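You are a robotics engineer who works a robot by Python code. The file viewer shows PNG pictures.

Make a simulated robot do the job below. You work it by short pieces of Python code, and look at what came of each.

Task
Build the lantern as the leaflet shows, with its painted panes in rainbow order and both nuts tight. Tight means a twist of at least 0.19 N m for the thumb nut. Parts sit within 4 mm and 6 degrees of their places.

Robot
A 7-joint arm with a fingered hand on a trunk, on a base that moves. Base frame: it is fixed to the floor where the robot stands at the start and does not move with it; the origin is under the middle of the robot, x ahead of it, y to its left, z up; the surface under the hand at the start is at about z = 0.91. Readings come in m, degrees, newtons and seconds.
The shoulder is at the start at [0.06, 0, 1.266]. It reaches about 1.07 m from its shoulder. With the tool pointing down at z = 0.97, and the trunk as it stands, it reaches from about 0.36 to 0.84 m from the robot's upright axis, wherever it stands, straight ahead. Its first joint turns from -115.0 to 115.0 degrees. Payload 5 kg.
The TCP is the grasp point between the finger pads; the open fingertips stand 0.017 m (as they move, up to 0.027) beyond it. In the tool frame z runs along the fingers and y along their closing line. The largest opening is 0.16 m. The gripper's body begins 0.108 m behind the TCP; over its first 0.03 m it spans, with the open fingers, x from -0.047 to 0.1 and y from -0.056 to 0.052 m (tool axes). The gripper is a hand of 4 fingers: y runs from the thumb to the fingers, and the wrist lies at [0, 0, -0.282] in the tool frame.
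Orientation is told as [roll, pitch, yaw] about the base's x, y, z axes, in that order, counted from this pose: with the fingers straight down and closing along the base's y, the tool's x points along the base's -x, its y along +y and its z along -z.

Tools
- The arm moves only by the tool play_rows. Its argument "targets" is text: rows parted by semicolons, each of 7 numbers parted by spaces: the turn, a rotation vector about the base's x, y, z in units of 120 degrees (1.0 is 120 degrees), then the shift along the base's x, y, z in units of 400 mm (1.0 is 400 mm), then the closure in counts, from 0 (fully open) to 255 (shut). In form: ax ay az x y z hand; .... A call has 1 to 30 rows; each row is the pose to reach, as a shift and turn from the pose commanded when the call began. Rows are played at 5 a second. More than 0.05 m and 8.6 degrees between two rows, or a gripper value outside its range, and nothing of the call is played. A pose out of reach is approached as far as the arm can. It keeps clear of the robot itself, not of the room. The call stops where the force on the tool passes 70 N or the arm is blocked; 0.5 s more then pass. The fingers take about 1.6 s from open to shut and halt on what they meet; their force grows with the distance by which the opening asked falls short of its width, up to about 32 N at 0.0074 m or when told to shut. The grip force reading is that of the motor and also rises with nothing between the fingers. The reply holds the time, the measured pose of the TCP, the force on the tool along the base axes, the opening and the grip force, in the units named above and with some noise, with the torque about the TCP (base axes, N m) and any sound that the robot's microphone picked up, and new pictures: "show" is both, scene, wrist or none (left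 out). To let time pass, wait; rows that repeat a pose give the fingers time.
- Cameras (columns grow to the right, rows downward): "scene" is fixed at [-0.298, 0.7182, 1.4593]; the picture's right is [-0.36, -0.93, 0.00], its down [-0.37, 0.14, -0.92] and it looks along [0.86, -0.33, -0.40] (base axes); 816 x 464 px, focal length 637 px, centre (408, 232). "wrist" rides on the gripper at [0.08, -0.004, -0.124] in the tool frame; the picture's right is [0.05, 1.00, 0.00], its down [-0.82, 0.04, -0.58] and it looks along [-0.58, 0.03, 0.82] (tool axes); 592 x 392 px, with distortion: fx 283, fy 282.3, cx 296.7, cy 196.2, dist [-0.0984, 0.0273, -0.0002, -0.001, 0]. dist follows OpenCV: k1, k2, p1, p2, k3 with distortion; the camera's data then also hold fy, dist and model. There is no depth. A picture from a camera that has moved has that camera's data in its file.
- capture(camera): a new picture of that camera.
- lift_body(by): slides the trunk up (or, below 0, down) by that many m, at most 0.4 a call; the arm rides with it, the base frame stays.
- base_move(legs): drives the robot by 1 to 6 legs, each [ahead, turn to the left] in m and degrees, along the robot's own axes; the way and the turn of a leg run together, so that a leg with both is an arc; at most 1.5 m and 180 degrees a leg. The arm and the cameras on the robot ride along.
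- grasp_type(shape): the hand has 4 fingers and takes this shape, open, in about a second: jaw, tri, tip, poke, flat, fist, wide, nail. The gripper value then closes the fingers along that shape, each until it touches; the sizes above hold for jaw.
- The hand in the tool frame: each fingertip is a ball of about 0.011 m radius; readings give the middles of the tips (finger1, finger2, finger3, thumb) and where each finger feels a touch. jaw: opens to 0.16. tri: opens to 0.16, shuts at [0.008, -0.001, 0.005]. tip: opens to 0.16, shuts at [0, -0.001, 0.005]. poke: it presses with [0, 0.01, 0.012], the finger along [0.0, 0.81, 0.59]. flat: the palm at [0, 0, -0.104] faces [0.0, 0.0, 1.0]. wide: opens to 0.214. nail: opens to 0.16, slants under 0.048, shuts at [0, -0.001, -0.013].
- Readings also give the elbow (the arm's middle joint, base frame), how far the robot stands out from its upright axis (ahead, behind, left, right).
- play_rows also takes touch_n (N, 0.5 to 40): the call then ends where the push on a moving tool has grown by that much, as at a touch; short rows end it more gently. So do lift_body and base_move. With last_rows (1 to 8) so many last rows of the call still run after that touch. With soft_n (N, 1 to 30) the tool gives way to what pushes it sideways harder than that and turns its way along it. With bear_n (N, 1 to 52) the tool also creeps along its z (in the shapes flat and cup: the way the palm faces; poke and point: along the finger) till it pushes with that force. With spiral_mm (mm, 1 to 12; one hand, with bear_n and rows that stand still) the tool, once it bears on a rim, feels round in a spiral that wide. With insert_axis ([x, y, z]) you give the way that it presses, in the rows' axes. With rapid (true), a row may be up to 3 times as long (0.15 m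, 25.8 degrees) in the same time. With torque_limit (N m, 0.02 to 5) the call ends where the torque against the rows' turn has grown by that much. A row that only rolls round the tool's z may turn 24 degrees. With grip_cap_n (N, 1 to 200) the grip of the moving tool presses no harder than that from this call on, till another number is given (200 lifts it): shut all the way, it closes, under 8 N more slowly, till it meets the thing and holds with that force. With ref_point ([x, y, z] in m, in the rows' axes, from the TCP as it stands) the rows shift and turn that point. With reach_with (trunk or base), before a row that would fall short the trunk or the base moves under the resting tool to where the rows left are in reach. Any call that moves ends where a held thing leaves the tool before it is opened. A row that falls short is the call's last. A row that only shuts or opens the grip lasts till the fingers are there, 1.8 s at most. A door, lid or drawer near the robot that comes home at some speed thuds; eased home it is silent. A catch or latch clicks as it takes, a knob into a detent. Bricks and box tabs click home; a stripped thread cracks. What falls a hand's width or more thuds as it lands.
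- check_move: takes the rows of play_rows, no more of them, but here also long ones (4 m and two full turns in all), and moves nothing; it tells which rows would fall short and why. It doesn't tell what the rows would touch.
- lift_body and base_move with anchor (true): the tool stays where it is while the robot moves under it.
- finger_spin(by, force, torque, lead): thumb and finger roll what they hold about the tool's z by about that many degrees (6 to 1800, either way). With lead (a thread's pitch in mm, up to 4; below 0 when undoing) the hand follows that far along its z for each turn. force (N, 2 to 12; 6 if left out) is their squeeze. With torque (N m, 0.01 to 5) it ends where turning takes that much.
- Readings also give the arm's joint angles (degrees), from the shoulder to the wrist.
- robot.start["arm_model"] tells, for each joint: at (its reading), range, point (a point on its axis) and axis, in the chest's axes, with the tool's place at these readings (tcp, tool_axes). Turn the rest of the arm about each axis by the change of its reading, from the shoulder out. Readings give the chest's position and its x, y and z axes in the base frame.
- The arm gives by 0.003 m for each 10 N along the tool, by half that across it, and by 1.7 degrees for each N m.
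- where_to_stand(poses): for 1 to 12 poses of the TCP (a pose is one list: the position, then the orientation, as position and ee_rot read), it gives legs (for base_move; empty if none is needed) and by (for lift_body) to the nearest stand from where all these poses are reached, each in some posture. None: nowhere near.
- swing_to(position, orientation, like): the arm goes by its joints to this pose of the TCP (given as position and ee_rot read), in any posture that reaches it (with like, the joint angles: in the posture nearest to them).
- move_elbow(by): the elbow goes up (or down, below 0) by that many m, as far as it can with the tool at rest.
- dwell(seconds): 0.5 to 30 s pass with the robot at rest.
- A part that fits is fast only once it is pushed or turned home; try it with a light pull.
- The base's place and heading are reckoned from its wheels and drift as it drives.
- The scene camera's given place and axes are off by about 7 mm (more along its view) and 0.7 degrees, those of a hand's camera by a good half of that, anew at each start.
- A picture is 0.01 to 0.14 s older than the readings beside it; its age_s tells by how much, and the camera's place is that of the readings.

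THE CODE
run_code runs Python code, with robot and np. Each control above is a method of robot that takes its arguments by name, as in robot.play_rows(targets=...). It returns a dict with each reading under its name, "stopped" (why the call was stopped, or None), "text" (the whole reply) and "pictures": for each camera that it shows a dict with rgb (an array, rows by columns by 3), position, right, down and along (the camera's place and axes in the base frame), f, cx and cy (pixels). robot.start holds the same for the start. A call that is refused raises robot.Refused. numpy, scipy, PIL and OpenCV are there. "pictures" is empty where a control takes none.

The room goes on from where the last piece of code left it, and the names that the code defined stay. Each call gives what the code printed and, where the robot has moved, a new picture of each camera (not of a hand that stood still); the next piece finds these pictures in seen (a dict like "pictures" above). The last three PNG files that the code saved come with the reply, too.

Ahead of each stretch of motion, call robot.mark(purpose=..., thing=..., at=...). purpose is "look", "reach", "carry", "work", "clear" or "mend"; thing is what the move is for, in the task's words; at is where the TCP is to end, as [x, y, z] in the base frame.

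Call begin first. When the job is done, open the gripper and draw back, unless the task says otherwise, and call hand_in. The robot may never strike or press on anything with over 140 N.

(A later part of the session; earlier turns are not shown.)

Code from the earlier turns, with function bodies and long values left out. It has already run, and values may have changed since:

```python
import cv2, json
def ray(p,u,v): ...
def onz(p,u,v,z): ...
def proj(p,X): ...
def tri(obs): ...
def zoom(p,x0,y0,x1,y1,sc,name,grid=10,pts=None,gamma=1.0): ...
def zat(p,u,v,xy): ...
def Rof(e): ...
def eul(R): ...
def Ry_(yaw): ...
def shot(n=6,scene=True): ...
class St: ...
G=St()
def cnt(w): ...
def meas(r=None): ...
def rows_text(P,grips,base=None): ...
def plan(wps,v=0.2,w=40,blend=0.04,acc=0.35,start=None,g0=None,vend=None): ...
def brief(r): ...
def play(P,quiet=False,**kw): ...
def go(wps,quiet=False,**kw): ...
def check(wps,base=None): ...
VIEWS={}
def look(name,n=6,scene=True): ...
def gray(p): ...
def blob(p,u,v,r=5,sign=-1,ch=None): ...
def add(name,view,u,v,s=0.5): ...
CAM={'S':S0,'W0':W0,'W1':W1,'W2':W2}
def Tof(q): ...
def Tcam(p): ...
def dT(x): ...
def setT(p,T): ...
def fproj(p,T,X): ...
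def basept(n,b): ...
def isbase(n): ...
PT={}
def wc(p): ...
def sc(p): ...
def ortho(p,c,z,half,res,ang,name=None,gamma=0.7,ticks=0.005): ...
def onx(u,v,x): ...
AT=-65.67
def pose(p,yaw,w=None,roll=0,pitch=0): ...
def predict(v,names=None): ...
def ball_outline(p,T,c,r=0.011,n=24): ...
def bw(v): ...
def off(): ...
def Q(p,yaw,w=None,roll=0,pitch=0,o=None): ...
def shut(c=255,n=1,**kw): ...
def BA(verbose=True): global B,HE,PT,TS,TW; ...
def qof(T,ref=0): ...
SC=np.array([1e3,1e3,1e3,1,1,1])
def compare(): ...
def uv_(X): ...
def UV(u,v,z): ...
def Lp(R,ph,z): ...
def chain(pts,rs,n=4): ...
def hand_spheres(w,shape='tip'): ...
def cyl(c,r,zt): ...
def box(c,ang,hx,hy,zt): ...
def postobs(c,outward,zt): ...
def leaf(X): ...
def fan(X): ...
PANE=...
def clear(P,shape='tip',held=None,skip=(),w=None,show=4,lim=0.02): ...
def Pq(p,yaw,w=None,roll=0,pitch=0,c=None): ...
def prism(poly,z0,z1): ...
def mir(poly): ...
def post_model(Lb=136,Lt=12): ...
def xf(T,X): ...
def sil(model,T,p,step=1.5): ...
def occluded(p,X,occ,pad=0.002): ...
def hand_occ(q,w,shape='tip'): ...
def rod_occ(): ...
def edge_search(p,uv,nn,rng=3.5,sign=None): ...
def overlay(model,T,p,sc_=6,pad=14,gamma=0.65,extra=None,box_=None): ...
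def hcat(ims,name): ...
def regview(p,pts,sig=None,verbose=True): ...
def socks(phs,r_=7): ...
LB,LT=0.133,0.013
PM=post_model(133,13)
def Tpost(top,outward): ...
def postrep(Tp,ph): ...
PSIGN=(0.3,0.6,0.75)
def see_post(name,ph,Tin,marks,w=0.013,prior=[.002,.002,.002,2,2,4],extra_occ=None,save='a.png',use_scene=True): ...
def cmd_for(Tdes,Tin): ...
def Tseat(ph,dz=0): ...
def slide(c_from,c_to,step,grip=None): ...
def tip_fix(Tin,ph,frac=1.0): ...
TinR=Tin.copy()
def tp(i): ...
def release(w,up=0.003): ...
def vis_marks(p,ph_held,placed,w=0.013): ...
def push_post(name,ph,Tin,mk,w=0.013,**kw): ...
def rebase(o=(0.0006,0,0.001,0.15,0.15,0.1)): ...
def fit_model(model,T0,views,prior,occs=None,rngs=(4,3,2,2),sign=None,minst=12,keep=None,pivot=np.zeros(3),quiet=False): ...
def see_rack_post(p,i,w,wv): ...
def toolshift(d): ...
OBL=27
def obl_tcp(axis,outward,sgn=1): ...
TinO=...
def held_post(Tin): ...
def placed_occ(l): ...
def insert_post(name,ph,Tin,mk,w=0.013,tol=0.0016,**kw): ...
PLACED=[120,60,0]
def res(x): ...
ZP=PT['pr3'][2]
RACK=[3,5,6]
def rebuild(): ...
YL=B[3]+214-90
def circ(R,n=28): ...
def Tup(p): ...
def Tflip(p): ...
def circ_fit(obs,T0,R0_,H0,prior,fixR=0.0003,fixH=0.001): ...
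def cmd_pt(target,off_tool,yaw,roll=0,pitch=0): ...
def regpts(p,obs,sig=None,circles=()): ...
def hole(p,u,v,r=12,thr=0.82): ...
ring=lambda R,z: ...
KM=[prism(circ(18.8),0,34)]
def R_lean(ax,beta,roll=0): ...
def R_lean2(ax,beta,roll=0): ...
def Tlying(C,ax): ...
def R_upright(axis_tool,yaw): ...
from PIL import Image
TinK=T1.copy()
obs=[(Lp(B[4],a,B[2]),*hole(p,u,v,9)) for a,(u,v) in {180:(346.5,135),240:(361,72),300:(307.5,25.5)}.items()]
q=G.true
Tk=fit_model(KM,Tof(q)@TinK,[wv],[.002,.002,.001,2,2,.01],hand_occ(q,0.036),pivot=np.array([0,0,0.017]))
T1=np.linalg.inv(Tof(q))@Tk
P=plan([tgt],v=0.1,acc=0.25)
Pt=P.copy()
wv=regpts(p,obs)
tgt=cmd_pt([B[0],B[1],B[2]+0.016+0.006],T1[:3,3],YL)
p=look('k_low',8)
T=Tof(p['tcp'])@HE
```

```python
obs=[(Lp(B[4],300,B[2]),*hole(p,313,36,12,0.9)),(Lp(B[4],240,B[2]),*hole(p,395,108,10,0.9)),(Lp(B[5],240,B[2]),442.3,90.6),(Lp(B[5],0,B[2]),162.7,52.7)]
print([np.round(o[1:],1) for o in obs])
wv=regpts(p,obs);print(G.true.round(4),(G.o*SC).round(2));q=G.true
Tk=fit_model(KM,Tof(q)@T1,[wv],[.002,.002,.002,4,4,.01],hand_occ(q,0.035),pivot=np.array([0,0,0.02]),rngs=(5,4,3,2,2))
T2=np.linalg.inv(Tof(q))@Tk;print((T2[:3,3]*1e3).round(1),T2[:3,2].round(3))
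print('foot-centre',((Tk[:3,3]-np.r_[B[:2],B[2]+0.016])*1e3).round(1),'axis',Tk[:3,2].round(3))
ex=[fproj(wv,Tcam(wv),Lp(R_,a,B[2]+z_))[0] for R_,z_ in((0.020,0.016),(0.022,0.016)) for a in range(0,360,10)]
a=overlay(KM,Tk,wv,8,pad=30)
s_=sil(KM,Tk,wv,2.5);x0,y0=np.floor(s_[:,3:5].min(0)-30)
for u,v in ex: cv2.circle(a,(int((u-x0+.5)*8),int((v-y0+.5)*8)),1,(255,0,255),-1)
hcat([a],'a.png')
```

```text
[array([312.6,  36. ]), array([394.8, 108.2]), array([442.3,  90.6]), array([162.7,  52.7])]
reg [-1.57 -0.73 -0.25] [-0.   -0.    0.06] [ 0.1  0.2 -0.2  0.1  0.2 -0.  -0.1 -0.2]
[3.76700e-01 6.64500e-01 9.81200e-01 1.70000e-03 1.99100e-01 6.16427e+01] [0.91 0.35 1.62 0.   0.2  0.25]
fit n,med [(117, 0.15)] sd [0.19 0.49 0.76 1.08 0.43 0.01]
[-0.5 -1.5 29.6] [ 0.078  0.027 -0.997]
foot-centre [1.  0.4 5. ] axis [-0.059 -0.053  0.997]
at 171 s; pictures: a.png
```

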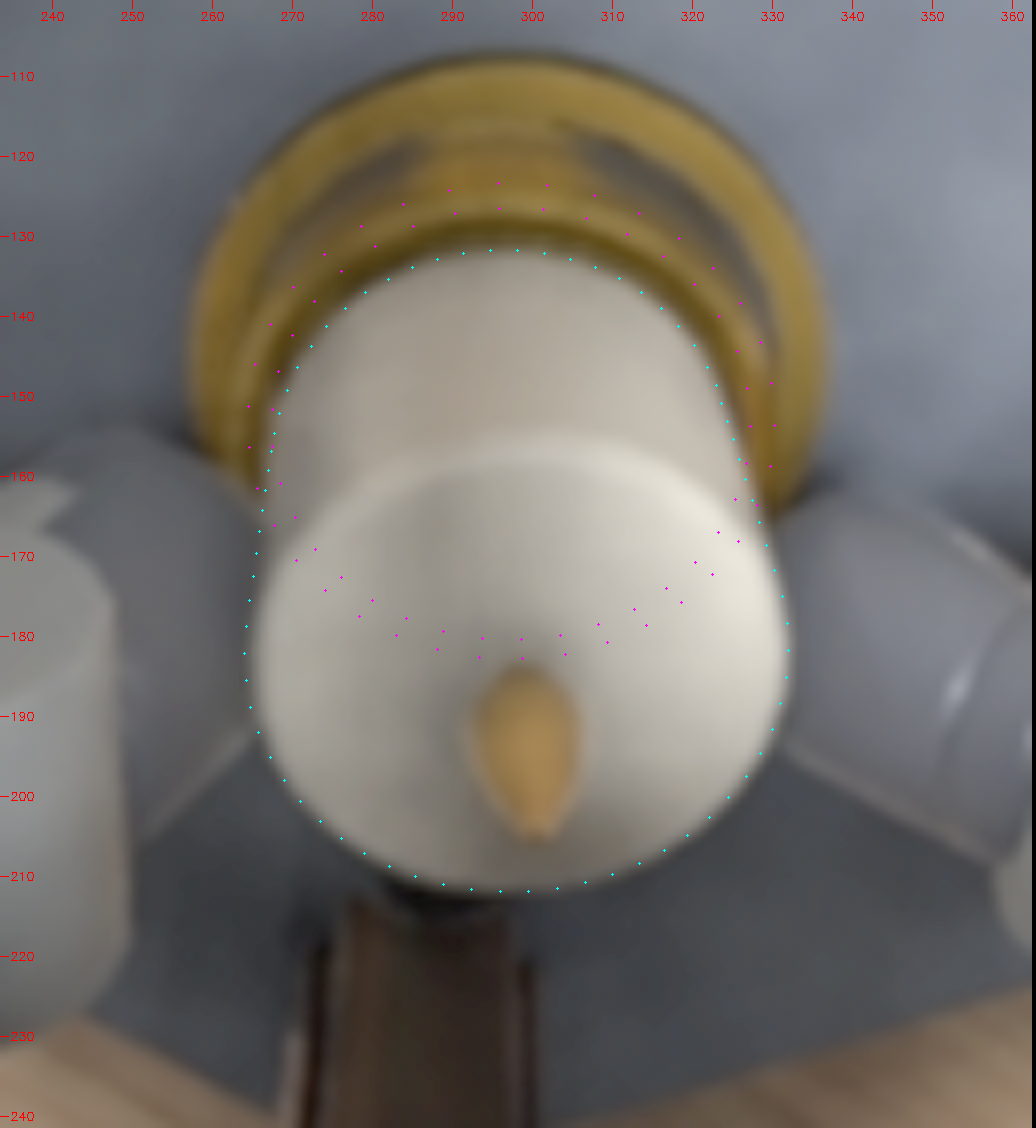

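```python
a=G.cmd+[-0.0006,-0.0002,-0.002,0,0,0]
b=a.copy();b[2]=0.9600-G.o[2]
r=play([list(a)+[255]]+slide(a,b,0.003),touch_n=2.5)
p=look('k_in',8)
T=Tof(p['tcp'])@HE
for nm,X in [('s%d'%a,Lp(B[4],a,B[2])) for a in(240,300)]+[('c%d'%a,Lp(B[5],a,B[2])) for a in (0,240)]:
    print(nm,fproj(p,T,X)[0].round(1))
Image.fromarray(np.clip(p['rgb'],0,255).astype(np.uint8)).resize((1776,1176),Image.BICUBIC).save('w.png')
```

```text
time 172.8 | position [0.3761, 0.6639, 0.9635] | ee_rot [0.1, 0.1, 61.7] | force [0.1, 1.4, 0.7] | torque [-0.01, 0.0, -0.01] | grip_width 0.0314 | finger_force 5.7 | stop stopped in row 8: the force on the tool changed by as much as was asked; the commanded pose now lies on the row's line, as far along as the tool got
    fingertips: [[0.0302, 0.1046, 0.0014], [-0.0005, 0.0257, 0.0053], [-0.0301, 0.1011, 0.0037], [-0.0003, -0.0287, 0.0035]]
    touch: [-, [0.0012, 0.0176, 0.0066], -, [0.0, -0.0192, 0.0038]]
    joint angles: [-10.8, 47.4, 23.3, 93.0, -38.0, 52.3, -84.4]
    joints allow a turn about the tool's z of: [340.0, -100.0]
    stopped in row 8: the force on the tool changed by as much as was asked; the commanded pose now lies on the row's line, as far along as the tool got
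    meas-cmd [0. 0. 0. 0. 0. 0.]
s240 [402.2 118.3]
s300 [313.8  40.5]
c0 [149.8  58.3]
c240 [454.1  99.5]
at 173 s; pictures: scene, wrist, w.png
```

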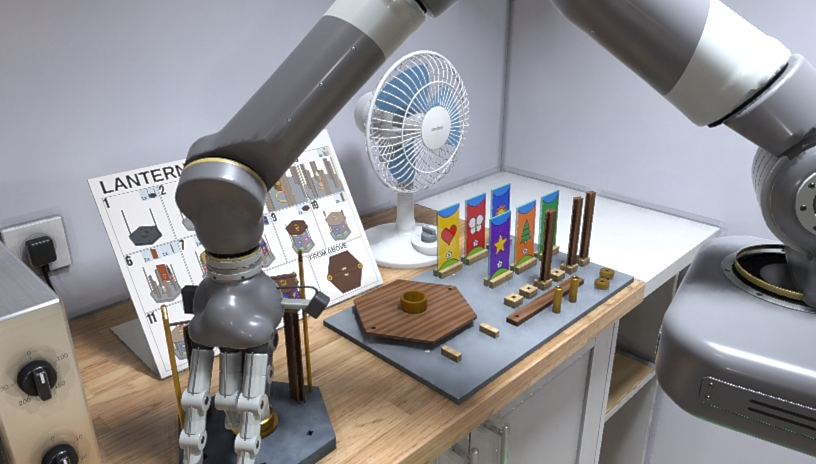

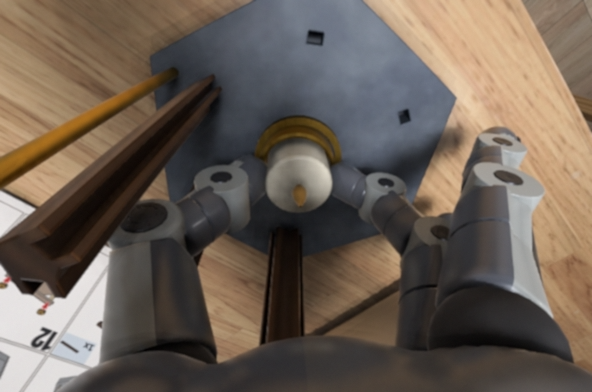

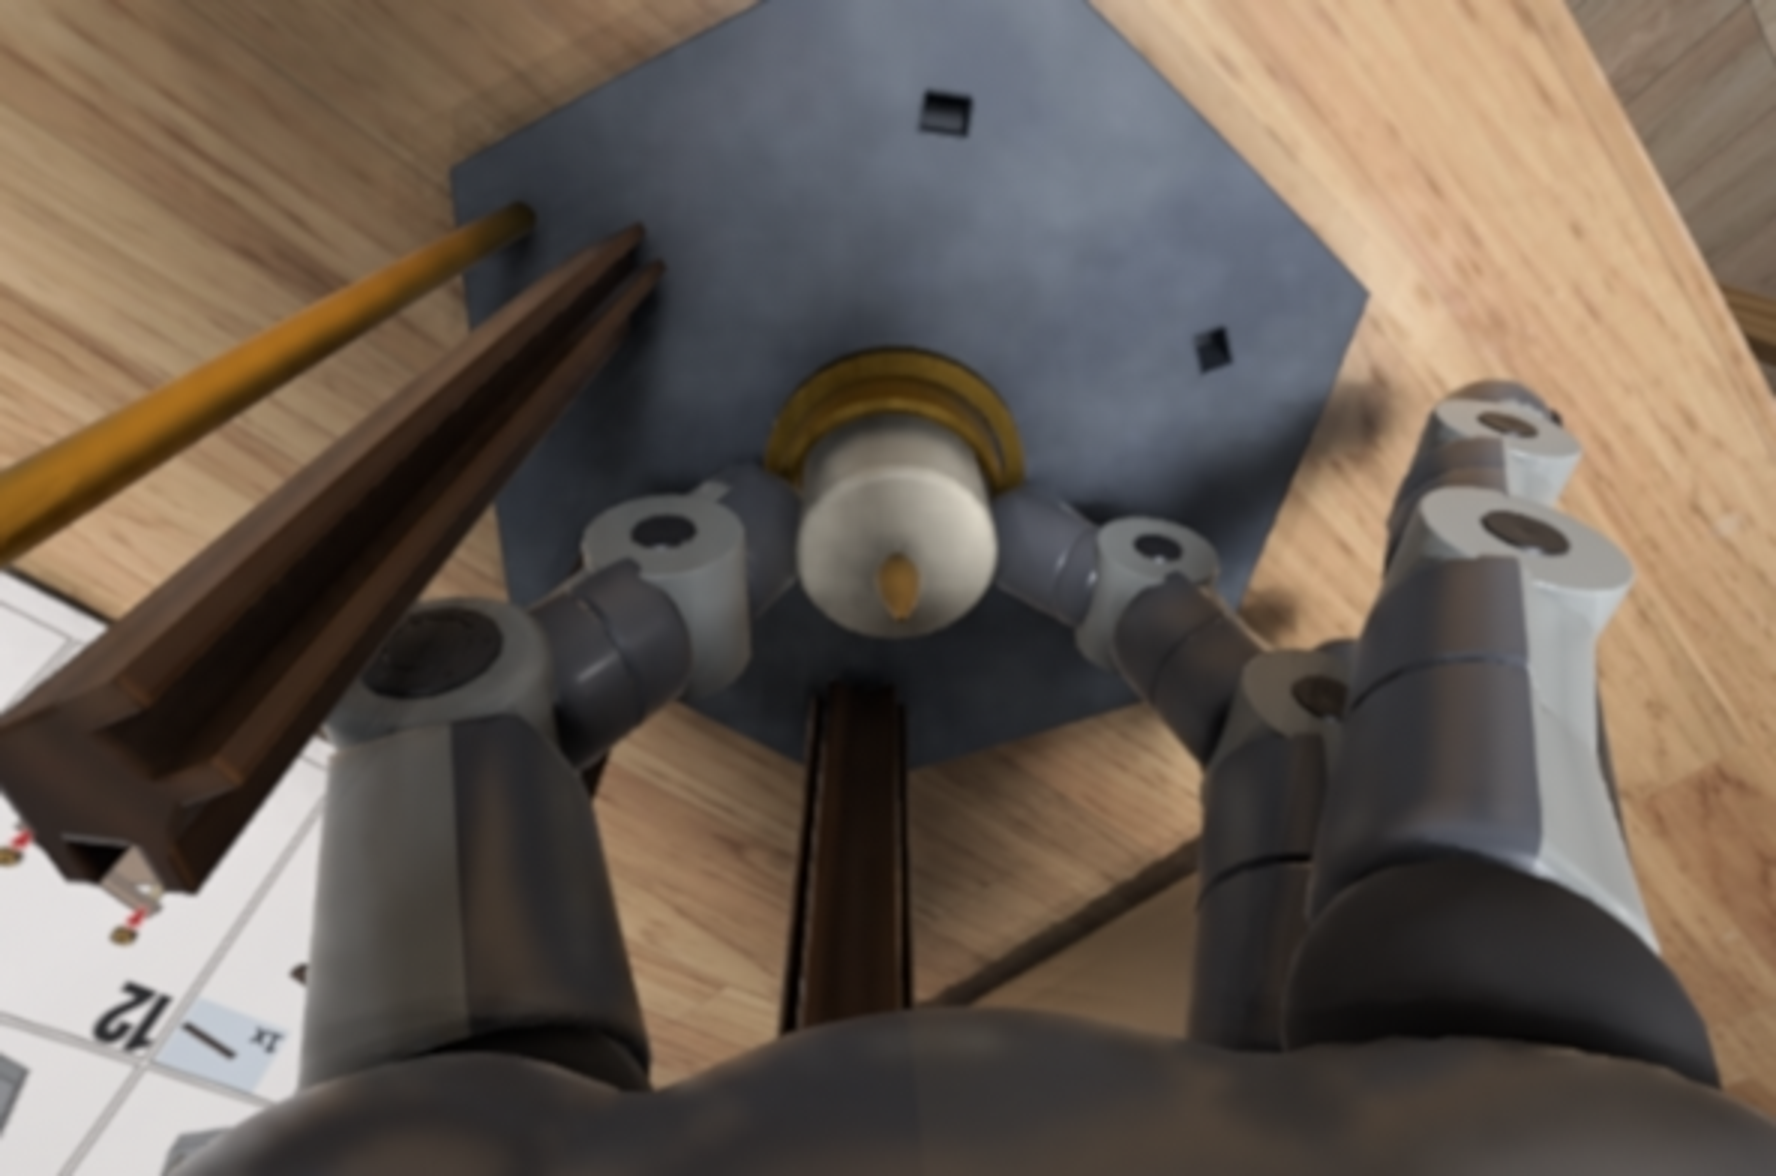

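```python
print(TinO.round(4),TinR.round(4),OBL,ZP,PM if not callable(PM) else '',sep='\n')
for i in RACK: print(i,tp(i).round(4),np.round(uv_(tp(i)),4))
for k in PANE: print(k,PANE[k].round(4),np.round(uv_(PANE[k]),4))
for k in PT: print(k,np.round(PT[k],4),np.round(uv_(PT[k]),4))
```

```text
[[-0.8976 -0.4407 -0.0111 -0.0083]
 [-0.44    0.8941  0.0831 -0.0096]
 [-0.0267  0.0795 -0.9965  0.1225]
 [ 0.      0.      0.      1.    ]]
[[-1.000e+00  6.400e-03  5.000e-04 -1.000e-03]
 [ 6.400e-03  9.989e-01  4.590e-02 -4.000e-03]
 [-2.000e-04  4.590e-02 -9.989e-01  1.230e-01]
 [ 0.000e+00  0.000e+00  0.000e+00  1.000e+00]]
27
1.0682320345316028
[(array([[ 0.    ,  0.0065],
       [ 0.0064,  0.0028],
       [ 0.003 , -0.0064],
       [-0.003 , -0.0064],
       [-0.0064,  0.0028]]), 0.0, 0.133), (array([[ 0.     ,  0.0065 ],
       [ 0.0127 , -0.00085],
       [ 0.01155, -0.00285],
       [-0.00115,  0.0045 ]]), 0.0, 0.133), (array([[ 0.00115,  0.0045 ],
       [-0.01155, -0.00285],
       [-0.0127 , -0.00085],
       [ 0.     ,  0.0065 ]]), 0.0, 0.133), (array([[ 0.004  , -0.0043 ],
       [ 0.0089 , -0.0072 ],
       [ 0.00775, -0.0092 ],
       [ 0.00285, -0.00635]]), 0.0, 0.133), (array([[-0.00285, -0.00635],
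       [-0.00775, -0.0092 ],
       [-0.0089 , -0.0072 ],
       [-0.004  , -0.0043 ]]), 0.0, 0.133), (array([[ 0.0036,  0.0026],
       [ 0.0036, -0.0026],
       [-0.0036, -0.0026],
       [-0.0036,  0.0026]]), -0.013000000000000001, 0.0)]
3 [0.5752 0.1271 1.0682] [-0.121  0.576  1.068]
5 [0.6111 0.0467 1.0683] [-0.209  0.576  1.068]
6 [0.6293 0.0066 1.0683] [-0.253  0.576  1.068]
violet [0.6244 0.1928 1.0523] [-0.082  0.648  1.052]
red [0.7241 0.1909 1.0522] [-0.124  0.738  1.052]
yellow [0.692  0.2618 1.0523] [-0.047  0.738  1.052]
green [0.6876 0.0507 1.0522] [-0.237  0.647  1.052]
orange [0.6559 0.1216 1.0522] [-0.159  0.648  1.052]
blue [0.7558 0.1194 1.0522] [-0.203  0.738  1.052]
lhR [0.5978 0.2984 0.9403] [0.026 0.668 0.94 ]
lhL [0.5252 0.4611 0.9404] [0.204 0.668 0.94 ]
bhL [0.4875 0.2306 0.9332] [0.009 0.539 0.933]
bhR [0.5615 0.0681 0.9331] [-0.169  0.54   0.933]
n1 [0.5337 0.0309 0.9356] [-0.192  0.499  0.936]
n2 [ 0.5654 -0.0037  0.9357] [-0.236  0.514  0.936]
puR [0.6365 0.1659 1.0522] [-0.111  0.648  1.052]
puL [0.6123 0.2197 1.0523] [-0.052  0.648  1.052]
reR [0.7361 0.1639 1.0522] [-0.154  0.738  1.052]
reL [0.7121 0.2178 1.0523] [-0.095  0.739  1.052]
yeR [0.7037 0.2351 1.0522] [-0.076  0.738  1.052]
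yeL [0.6803 0.2885 1.0523] [-0.017  0.739  1.052]
grR [0.6997 0.0239 1.0522] [-0.267  0.647  1.052]
grL [0.6755 0.0775 1.0522] [-0.208  0.647  1.052]
orR [0.668  0.0947 1.0522] [-0.189  0.648  1.052]
blL [0.7438 0.1461 1.0522] [-0.173  0.738  1.052]
lR [0.6043 0.2849 0.9401] [0.011 0.668 0.94 ]
lnR [0.5001 0.2959 0.94  ] [0.064 0.578 0.94 ]
lnL [0.4579 0.3899 0.9403] [0.167 0.578 0.94 ]
lL [0.5189 0.4744 0.9401] [0.218 0.668 0.94 ]
lfL [0.6206 0.4641 0.9401] [0.167 0.757 0.94 ]
lfR [0.6644 0.369  0.9402] [0.063 0.757 0.94 ]
tN [0.3436 0.4016 0.9206] [0.224 0.479 0.921]
tF [0.607  0.5201 0.9207] [0.224 0.767 0.921]
tR [ 0.5473 -0.0518  0.9207] [-0.273  0.477  0.921]
sp1 [0.4911 0.153  0.9674] [-0.063  0.511  0.967]
sp2 [0.5115 0.1074 0.9674] [-0.113  0.51   0.967]
po1 [0.5365 0.2051 1.0683] [-0.034  0.573  1.068]
po2 [0.5546 0.1662 1.0683] [-0.077  0.574  1.068]
po3 [0.5729 0.1261 1.0683] [-0.121  0.574  1.068]
po4 [0.5905 0.0867 1.0683] [-0.164  0.574  1.068]
po5 [0.6085 0.0465 1.0683] [-0.208  0.574  1.068]
po6 [0.6265 0.006  1.0683] [-0.253  0.573  1.068]
pr1 [0.5452 0.2103 1.0683] [-0.033  0.583  1.068]
pr2 [0.5631 0.1698 1.0683] [-0.077  0.583  1.068]
pr3 [0.5811 0.1298 1.0682] [-0.121  0.583  1.068]
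pr4 [0.5991 0.0897 1.0683] [-0.165  0.583  1.068]
pr5 [0.617  0.0494 1.0683] [-0.209  0.583  1.068]
pr6 [0.6352 0.0093 1.0683] [-0.253  0.583  1.068]
crumb [0.6759 0.2545 0.9231] [-0.047  0.721  0.923]
fy [0.6879 0.2599 0.9583] [-0.047  0.734  0.958]
fr [0.7203 0.1886 0.9581] [-0.125  0.734  0.958]
blR [0.7679 0.0927 1.0522] [-0.232  0.738  1.052]
s0 [0.4099 0.6009 0.9307] [0.379 0.621 0.931]
s60 [0.448  0.6608 0.9307] [0.418 0.68  0.931]
s120 [0.4152 0.7237 0.9307] [0.488 0.677 0.931]
s180 [0.3443 0.7268 0.9307] [0.52  0.613 0.931]
s300 [0.339  0.604  0.9307] [0.411 0.558 0.931]
s240 [0.3062 0.6669 0.9307] [0.482 0.554 0.931]
c0 [0.4251 0.5719 0.9307] [0.346 0.623 0.931]
c60 [0.4807 0.6594 0.9307] [0.403 0.71  0.931]
c120 [0.4328 0.7513 0.9307] [0.506 0.704 0.931]
c180 [0.3292 0.7558 0.9307] [0.553 0.611 0.931]
c240 [0.2735 0.6683 0.9307] [0.496 0.525 0.931]
c300 [0.3215 0.5764 0.9307] [0.393 0.53  0.931]
r0 [0.4182 0.5851 0.9307] [0.361 0.622 0.931]
r180 [0.3361 0.7426 0.9307] [0.538 0.612 0.931]
rt0 [0.4182 0.5851 1.1383] [0.361 0.622 1.138]
rt180 [0.3361 0.7426 1.1383] [0.538 0.612 1.138]
at 173 s; pictures: none, as the robot has not moved
```

```python
g3=obl_tcp(tp(3),AT+90);print(g3, obl_tcp(tp(1),AT+90))
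YO=AT+27
a=G.cmd.copy();a[:3]+=[0.0,0.0,0.001]
wps=[list(a[:2])+[1.185,0,0,YL,cnt(0.05)],[0.42,0.50,1.19,0,0,YL-30,cnt(0.045)],[g3[0],g3[1],1.15,4,0,YO,cnt(0.036)],[g3[0],g3[1],1.092,4,0,YO,cnt(0.036)]]
P=plan(wps,v=0.22,w=50,blend=[0.025,0.1,0.04],acc=0.35,start=a,g0=cnt(0.05))
clear(P,'tip',show=8,lim=0.03);check(wps);print(len(P))
clear([[g3[0],g3[1],z,4,0,YO,cnt(0.036)] for z in(1.092,1.0585)],'tip',show=8,lim=0.03)
clear([[g3[0],g3[1],z,4,0,YO,cnt(0.008)] for z in(1.092,1.0585)],'tip',show=8,lim=0.03)
```

```text
[0.56916994 0.13214645 1.06823203] [0.53333504 0.21263876 1.06833569]
clear(22 rows): ['thumb-p60 0.1@0', 'f3-rod180 4.6@3', 'thumb-p0 7.7@1', 'thumb-tp3 16.0@21', 'f2-tp3 16.0@21', 'body-rod180 22.3@2', 'body-p60 22.7@0', 'body-p0 23.1@0']
every row is in reach
fingertips at the last pose, as now bent (base frame): [[0.611, 0.232, 1.098], [0.584, 0.152, 1.088], [0.655, 0.192, 1.096], [0.55, 0.11, 1.086]]
22
clear(2 rows): ['f2-tp3 7.4@1', 'thumb-tp3 9.8@1', 'f1-violet 10.3@1', 'f3-violet 24.6@1', 'f2-violet 25.0@1']
clear(2 rows): ['f2-tp3 -6.5@1', 'thumb-tp3 -2.6@1', 'f1-violet 10.3@1', 'f3-violet 24.6@1']
at 173 s; pictures: scene, wrist
```

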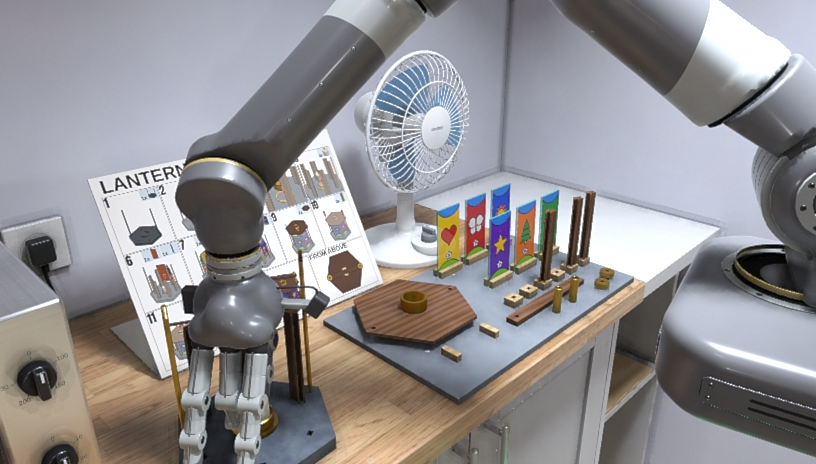

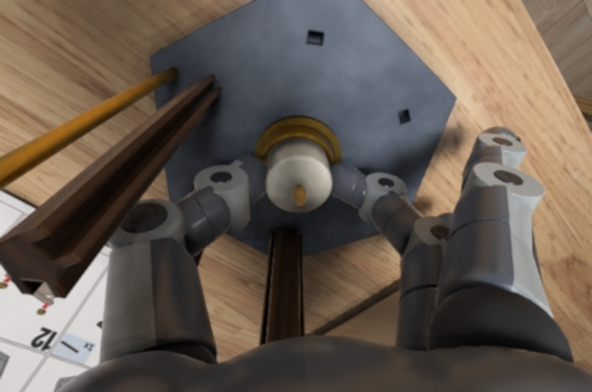

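```python
robot.mark(purpose='clear',thing='candle',at=[round(a[0],4),round(a[1],4),1.185])
r=play([list(a)+[cnt(0.05)]],quiet=True);print(r['grip_width'],r['force'])
robot.mark(purpose='reach',thing='post',at=[round(g3[0],4),round(g3[1],4),1.0585])
r=play(P)
p=look('p3_ab',10)
CAM['tmp']=p;print(predict('tmp',['bhL','bhR','n1','n2','lhL','lhR','sp1','sp2']))
Image.fromarray(np.clip(p['rgb'],0,255).astype(np.uint8)).resize((1776,1176),Image.BICUBIC).save('w.png')
```

```text
0.0334 [-0.2, 0.1, -0.1]
time 178.3 | position [0.5692, 0.1332, 1.0898] | ee_rot [3.7, -0.1, -39.1] | force [-0.5, 0.4, 0.4] | torque [0.01, 0.02, 0.01] | grip_width 0.0356 | finger_force 0.1 | stop None
    fingertips: [[0.0304, 0.1254, -0.0147], [-0.0001, 0.029, 0.0071], [-0.0299, 0.1247, -0.015], [0.0003, -0.0306, 0.0037]]
    joint angles: [33.4, 15.3, -5.1, 120.7, -6.2, 48.9, -70.4]
    joints allow a turn about the tool's z of: [360.0, -110.0]
    meas-cmd [ 0.03  1.05 -2.2  -0.3  -0.1  -0.43]
{'bhR': array([235.5, 132.4]), 'n1': array([191.9, 134.2]), 'n2': array([191.8, 171.6]), 'lhR': array([448.5,  25.3]), 'sp1': array([250.4,  22.3]), 'sp2': array([225.5,  78.9])}
at 178 s; pictures: scene, wrist, w.png
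```

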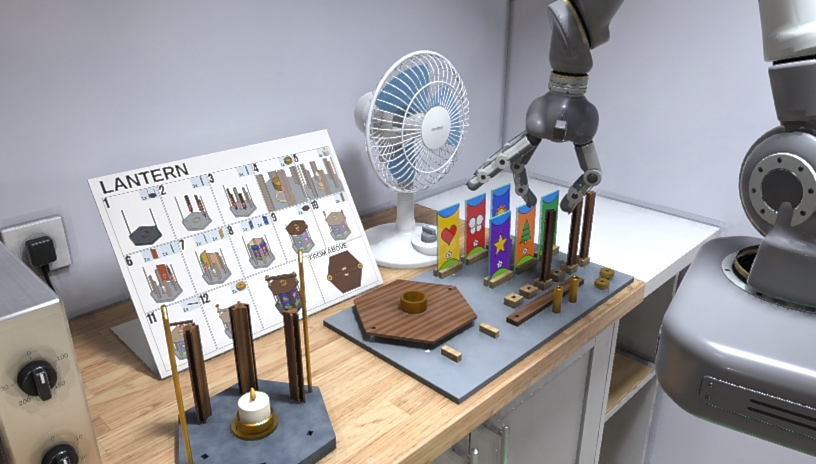

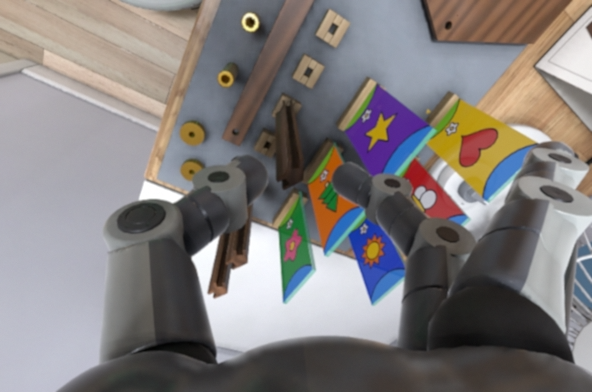

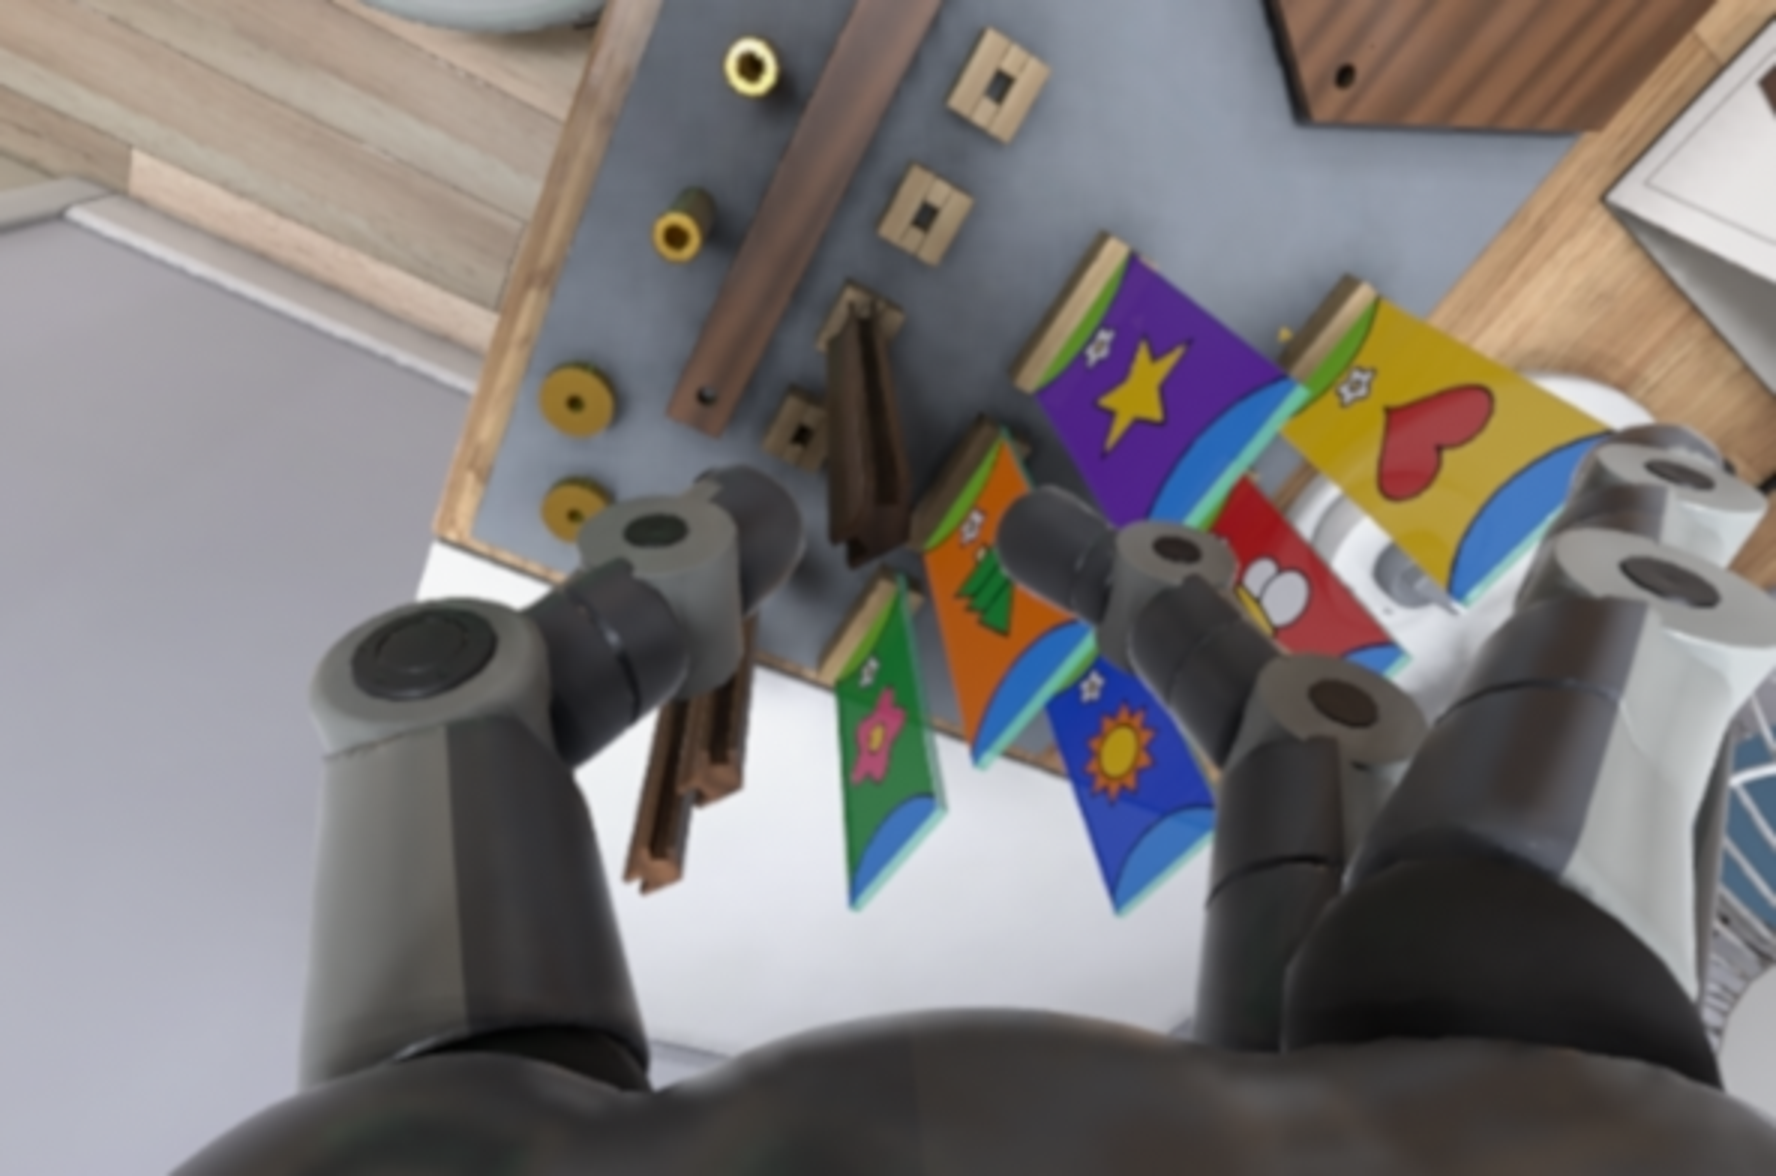

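```python
wv=regview(p,{'n1':(PT['n1'],3),'lhR':(PT['lhR'],6),'sp1':(PT['sp1'],5),'sp2':(PT['sp2'],5),'bhR':(PT['bhR'],5)})
G.true=p['true'];G.o=G.true-G.cmd;print((G.o*SC).round(2))
Ti=see_rack_post(p,3,0.036,wv)
print('TinO top',xf(TinO,np.array([0,0,LB]))*1e3)
for k in('Wg','Wh','Wh2','Wf'):
    print(k,VIEWS[k]['tcp'].round(4),VIEWS[k].get('true'))
zoomS=zoom(p['S'],205,370,305,460,8,None,10);hcat([zoomS],'b.png')
```

```text
reg [-0.29  0.39  0.05] [-0.1   0.02  0.01] {'n1': (0.1, 0.1), 'lhR': (0.1, 0.1), 'sp1': (-0.3, 0.0), 'sp2': (-0.1, -0.1), 'bhR': (0.2, -0.4)}
[ 0.5   1.17 -2.23 -0.2  -0.08 -0.44]
fit n,med [(111, 0.13)] sd [0.19 0.13 0.1  0.08 0.09 0.46]
top in tool [-8.2 -2.5 21.4] moved [ 0.2  0.2 -0. ]
TinO top [ -9.79280085   1.45707179 -10.02756418]
Wg [  0.533    0.2139   1.0857   4.       0.2    -38.5   ] [  0.53306969   0.21249757   1.08625199   3.88979082   0.1948363
 -38.48246516]
Wh [  0.5342   0.2133   1.0588   3.9      0.2    -38.6   ] [  0.53432757   0.21136665   1.05823542   3.87842865   0.26709038
 -38.46729589]
Wh2 [  0.5342   0.2135   1.0589   3.9      0.1    -38.4   ] [  0.53428887   0.21149372   1.05832948   3.90381501   0.18966588
 -38.36002073]
Wf [ 0.5432  0.2089  1.0599 -0.1     0.     24.4   ] [ 0.54097564  0.20689004  1.05948922 -0.12169317  0.07657422 24.58432727]
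at 178 s; pictures: a.png, b.png
```

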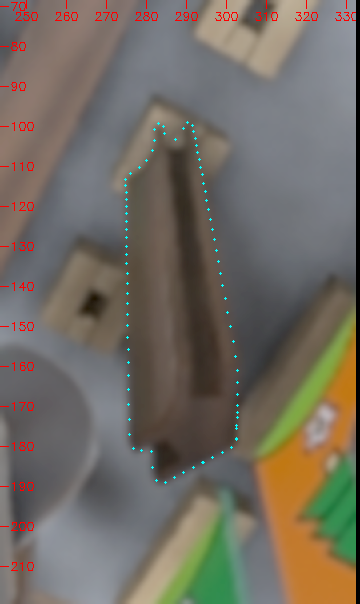

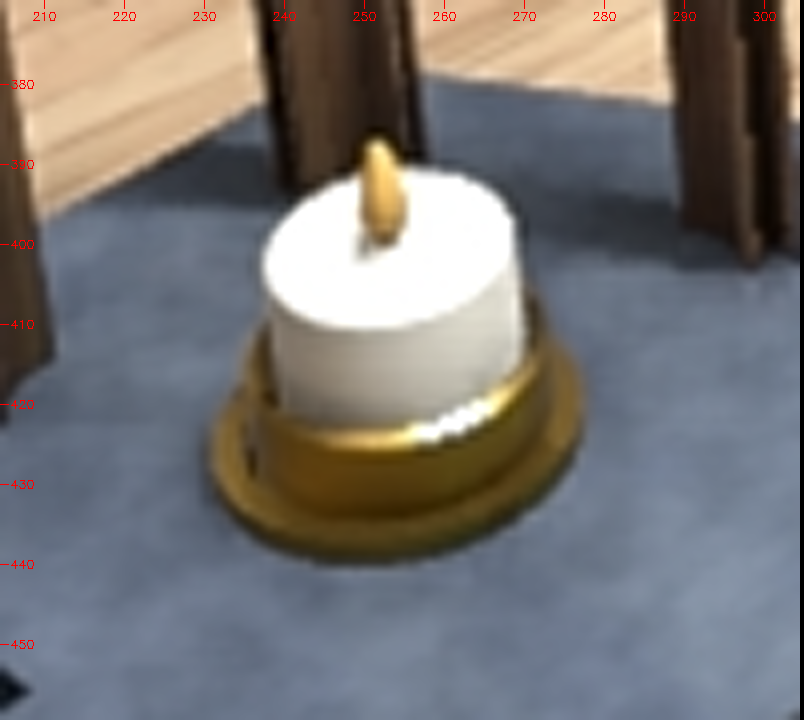

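```python
top=xf(Tof(G.true)@Ti,np.array([0,0,LB]))
G.o[3:]*=0.5
c=cmd_pt(top,[-0.0086,0.0004,-0.010],YO,4,0);print(c.round(4))
r=go([list(c)+[cnt(0.034)]],v=0.08,quiet=True)
p=look('p3_at',8);CAM['tmp']=p;pr=predict('tmp',['bhL','bhR','n1','n2','lhL','lhR','sp1','sp2']);print(pr)
wv=regview(p,{k:(PT[k],{'n1':3,'n2':3,'lhR':6}.get(k,6)) for k in pr if k in('n1','lhR','sp1','sp2','bhR') and pr[k][1]>10})
G.true=p['true'];G.o=G.true-G.cmd;print((G.o*SC).round(2))
Ti=see_rack_post(p,3,0.034,wv)
```

```text
[  0.5684   0.1318   1.0605   4.1023   0.0417 -38.4506]
{'bhR': array([234.6, 145.8]), 'n1': array([187.1, 148. ]), 'n2': array([187.5, 187.3]), 'lhR': array([469.6,  30.2]), 'sp1': array([250.9,  26.9]), 'sp2': array([223.1,  89.8])}
reg [-0.31  1.27 -0.45] [-0.06 -0.   -0.03] {'bhR': (-0.1, -0.1), 'n1': (0.4, 0.2), 'lhR': (0.1, 0.1), 'sp1': (-0.1, 0.0), 'sp2': (-0.0, -0.1)}
[-0.85  1.11 -1.32 -0.34 -0.15 -0.62]
fit n,med [(127, 0.17)] sd [0.16 0.11 0.1  0.08 0.09 0.43]
top in tool [-9.9  1.3 -9. ] moved [0.5 0.  0. ]
at 179 s; pictures: scene, wrist, a.png
```

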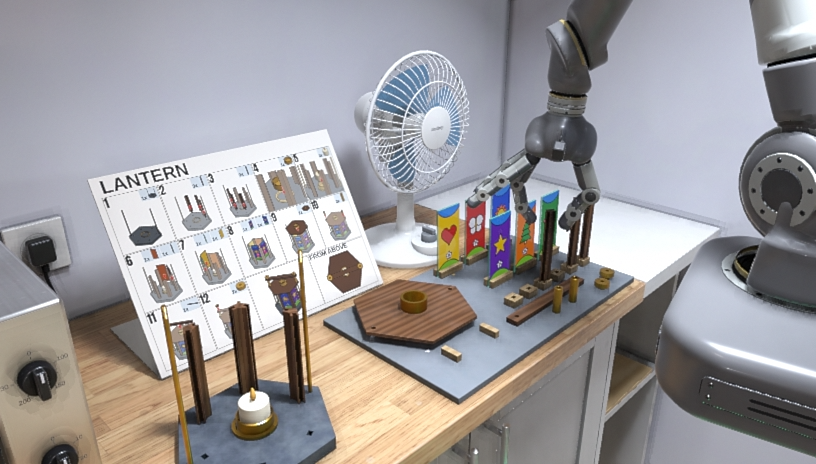

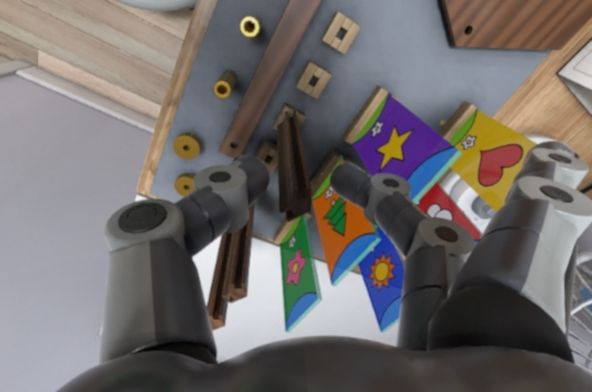

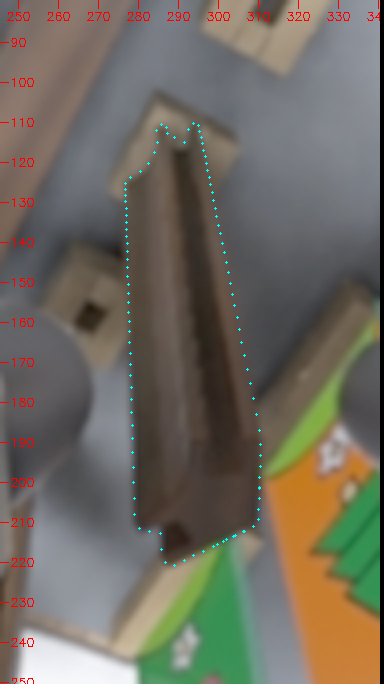

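```python
r=shut(255,grip_cap_n=18)
p=look('p3_g',8)
wv=regview(p,{k:(PT[k],{'n1':3,'n2':3,'lhR':6}.get(k,6)) for k in pr if k in('n1','lhR','sp1','sp2','bhR') and pr[k][1]>10})
G.true=p['true'];G.o=G.true-G.cmd;print((G.o*SC).round(2))
T_=fit_model(PM,Tof(G.true)@Ti,[wv],[.002,.002,.0002,1,1,4],hand_occ(G.true,0.01),sign=PSIGN,pivot=np.array([0,0,0]))
Tin=np.linalg.inv(Tof(G.true))@T_;print(Tin.round(4),xf(Tin,np.array([0,0,LB]))*1e3)
hcat([overlay(PM,T_,wv,4,pad=30)],'a.png')
RACK=[5,6];rebuild()
ph=180
def heldp(Tin): return [list(xf(Tin,np.array([0,0,z])))+[0.009] for z in np.arange(0,LB,0.008)]+[list(xf(Tin,np.array([0,0,-LT+0.003])))+[0.004]]
o0=G.o.copy();G.o=np.zeros(6)
ce=cmd_for(Tseat(ph,LT+0.009),Tin);G.o=o0
print(ce.round(4))
er=np.r_[np.cos(np.radians(B[3]+ph)),np.sin(np.radians(B[3]+ph)),0,0,0,0]
a=G.cmd.copy()
wps=[list(a+[0,0,0.055,0,0,0]),[0.47,0.27,1.16,4,0,-15],[0.30,0.60,1.17,*ce[3:5],45],list(ce-er*0.006+[-0.008,-0.004,0.075,0,0,0]),list(ce-er*0.005)]
P=plan(wps,v=0.2,w=45,blend=[0.02,0.1,0.06,0.03])
clear(P,'tip',held=heldp(Tin),w=0.01,show=12,lim=0.035);check(wps);print(len(P))
```

```text
time 181.2 | position [0.5668, 0.1322, 1.0587] | ee_rot [3.9, 0.1, -39.0] | force [-0.6, -0.2, -0.4] | torque [0.04, -0.01, 0.01] | grip_width 0.0063 | finger_force 17.8 | stop None
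    mean force: [0.19, 0.17, 0.12]
    fingertips: [[0.0298, 0.1127, -0.0057], [-0.0001, 0.0106, 0.0058], [-0.0302, 0.1122, -0.0052], [0.0007, -0.0171, 0.0033]]
    touch: [-, [-0.0003, 0.0031, 0.0049], -, [0.0, -0.0073, 0.0032]]
    joint angles: [33.8, 18.3, -4.7, 122.2, -3.8, 43.5, -69.9]
    joints allow a turn about the tool's z of: [360.0, -140.0]
    meas-cmd [-1.57  0.44 -1.76 -0.2   0.06 -0.55]
reg [-0.72  1.11 -0.43] [ 0.   -0.13  0.01] {'bhR': (0.0, 0.2), 'n1': (0.1, 0.2), 'lhR': (-0.0, 0.1), 'sp1': (-0.1, -0.2), 'sp2': (0.1, -0.2)}
[-0.33  0.82 -1.26 -0.21 -0.07 -0.57]
fit n,med [(102, 0.17)] sd [0.43 0.27 0.2  0.13 0.2  0.95]
[[-0.8811 -0.4729 -0.0011 -0.0103]
 [-0.4722  0.8797  0.0565 -0.0084]
 [-0.0257  0.0503 -0.9984  0.1236]
 [ 0.      0.      0.      1.    ]] [-10.44368113  -0.85402897  -9.17472429]
[ 0.3373  0.7189  1.0766  3.2393 -0.0635 55.7558]
clear(23 rows): ['f2-rod180 7.2@22', 'held-counter 8.4@0', 'held-rod180 10.9@22', 'f1-violet 17.3@0', 'f3-oven 23.9@22', 'f3-rod180 25.6@22', 'thumb-rod180 27.3@22', 'f3-violet 28.6@0']
every row is in reach
fingertips at the last pose, as now bent (base frame): [[0.229, 0.753, 1.088], [0.33, 0.72, 1.071], [0.264, 0.802, 1.088], [0.353, 0.705, 1.072]]
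23
at 181 s; pictures: scene, wrist, a.png
```

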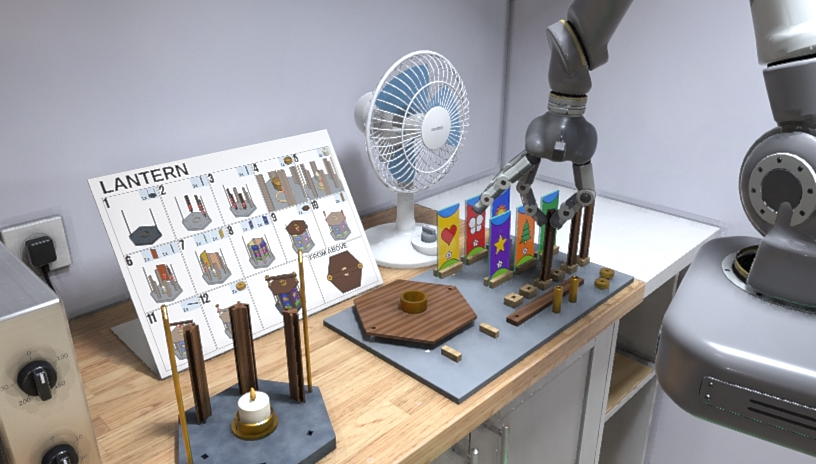

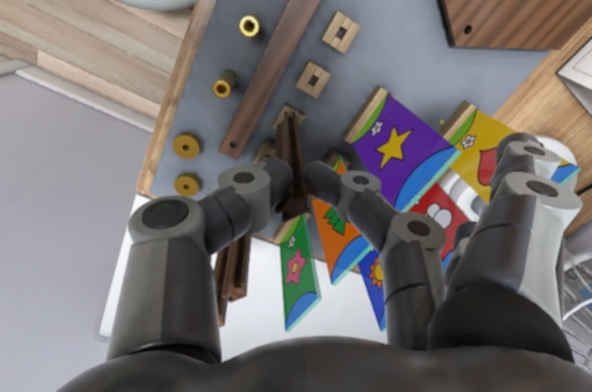

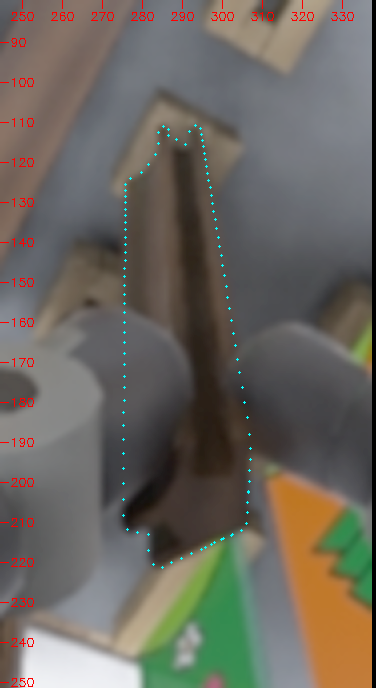

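```python
robot.mark(purpose='carry',thing='post',at=[round(ce[0],4),round(ce[1],4),1.054])
r=play(P)
mk=vis_marks(p,180,PLACED+[180],0.008);print(mk)
p=look('p180a',8);T=Tof(p['tcp'])@HE
for nm,X in [('s%d'%a,Lp(B[4],a,B[2])) for a in(180,240,300)]+[('c%d'%a,Lp(B[5],a,B[2])) for a in range(0,360,60)]:
    print(nm,fproj(p,T,X)[0].round(1))
Image.fromarray(np.clip(p['rgb'],0,255).astype(np.uint8)).resize((1776,1176),Image.BICUBIC).save('w.png')
```

```text
time 186.5 | position [0.3373, 0.715, 1.0779] | ee_rot [3.2, 0.1, 55.3] | force [-0.4, 0.3, -1.2] | torque [-0.01, 0.01, 0.0] | grip_width 0.0063 | finger_force 18.5 | stop None
    fingertips: [[0.0304, 0.0949, 0.004], [-0.0001, 0.0106, 0.0058], [-0.0303, 0.0948, 0.0049], [0.0001, -0.0162, 0.003]]
    touch: [-, [-0.0003, 0.0037, 0.0048], -, [-0.0001, -0.0072, 0.0039]]
    joint angles: [-12.9, 41.3, 27.5, 85.0, -35.9, 67.5, -83.9]
    joints allow a turn about the tool's z of: [360.0, -100.0]
    meas-cmd [-2.34  0.52  1.34 -0.04  0.16 -0.46]
[240]
s180 [289.8 118.1]
s240 [290.   42.9]
s300 [216.7  -2.7]
c0 [116.3  25. ]
c60 [146.5 135.6]
c120 [236.3 176. ]
c180 [316.4 132.9]
c240 [322.3  23.4]
c300 [211.8 -50.8]
at 186 s; pictures: scene, wrist, w.png
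```

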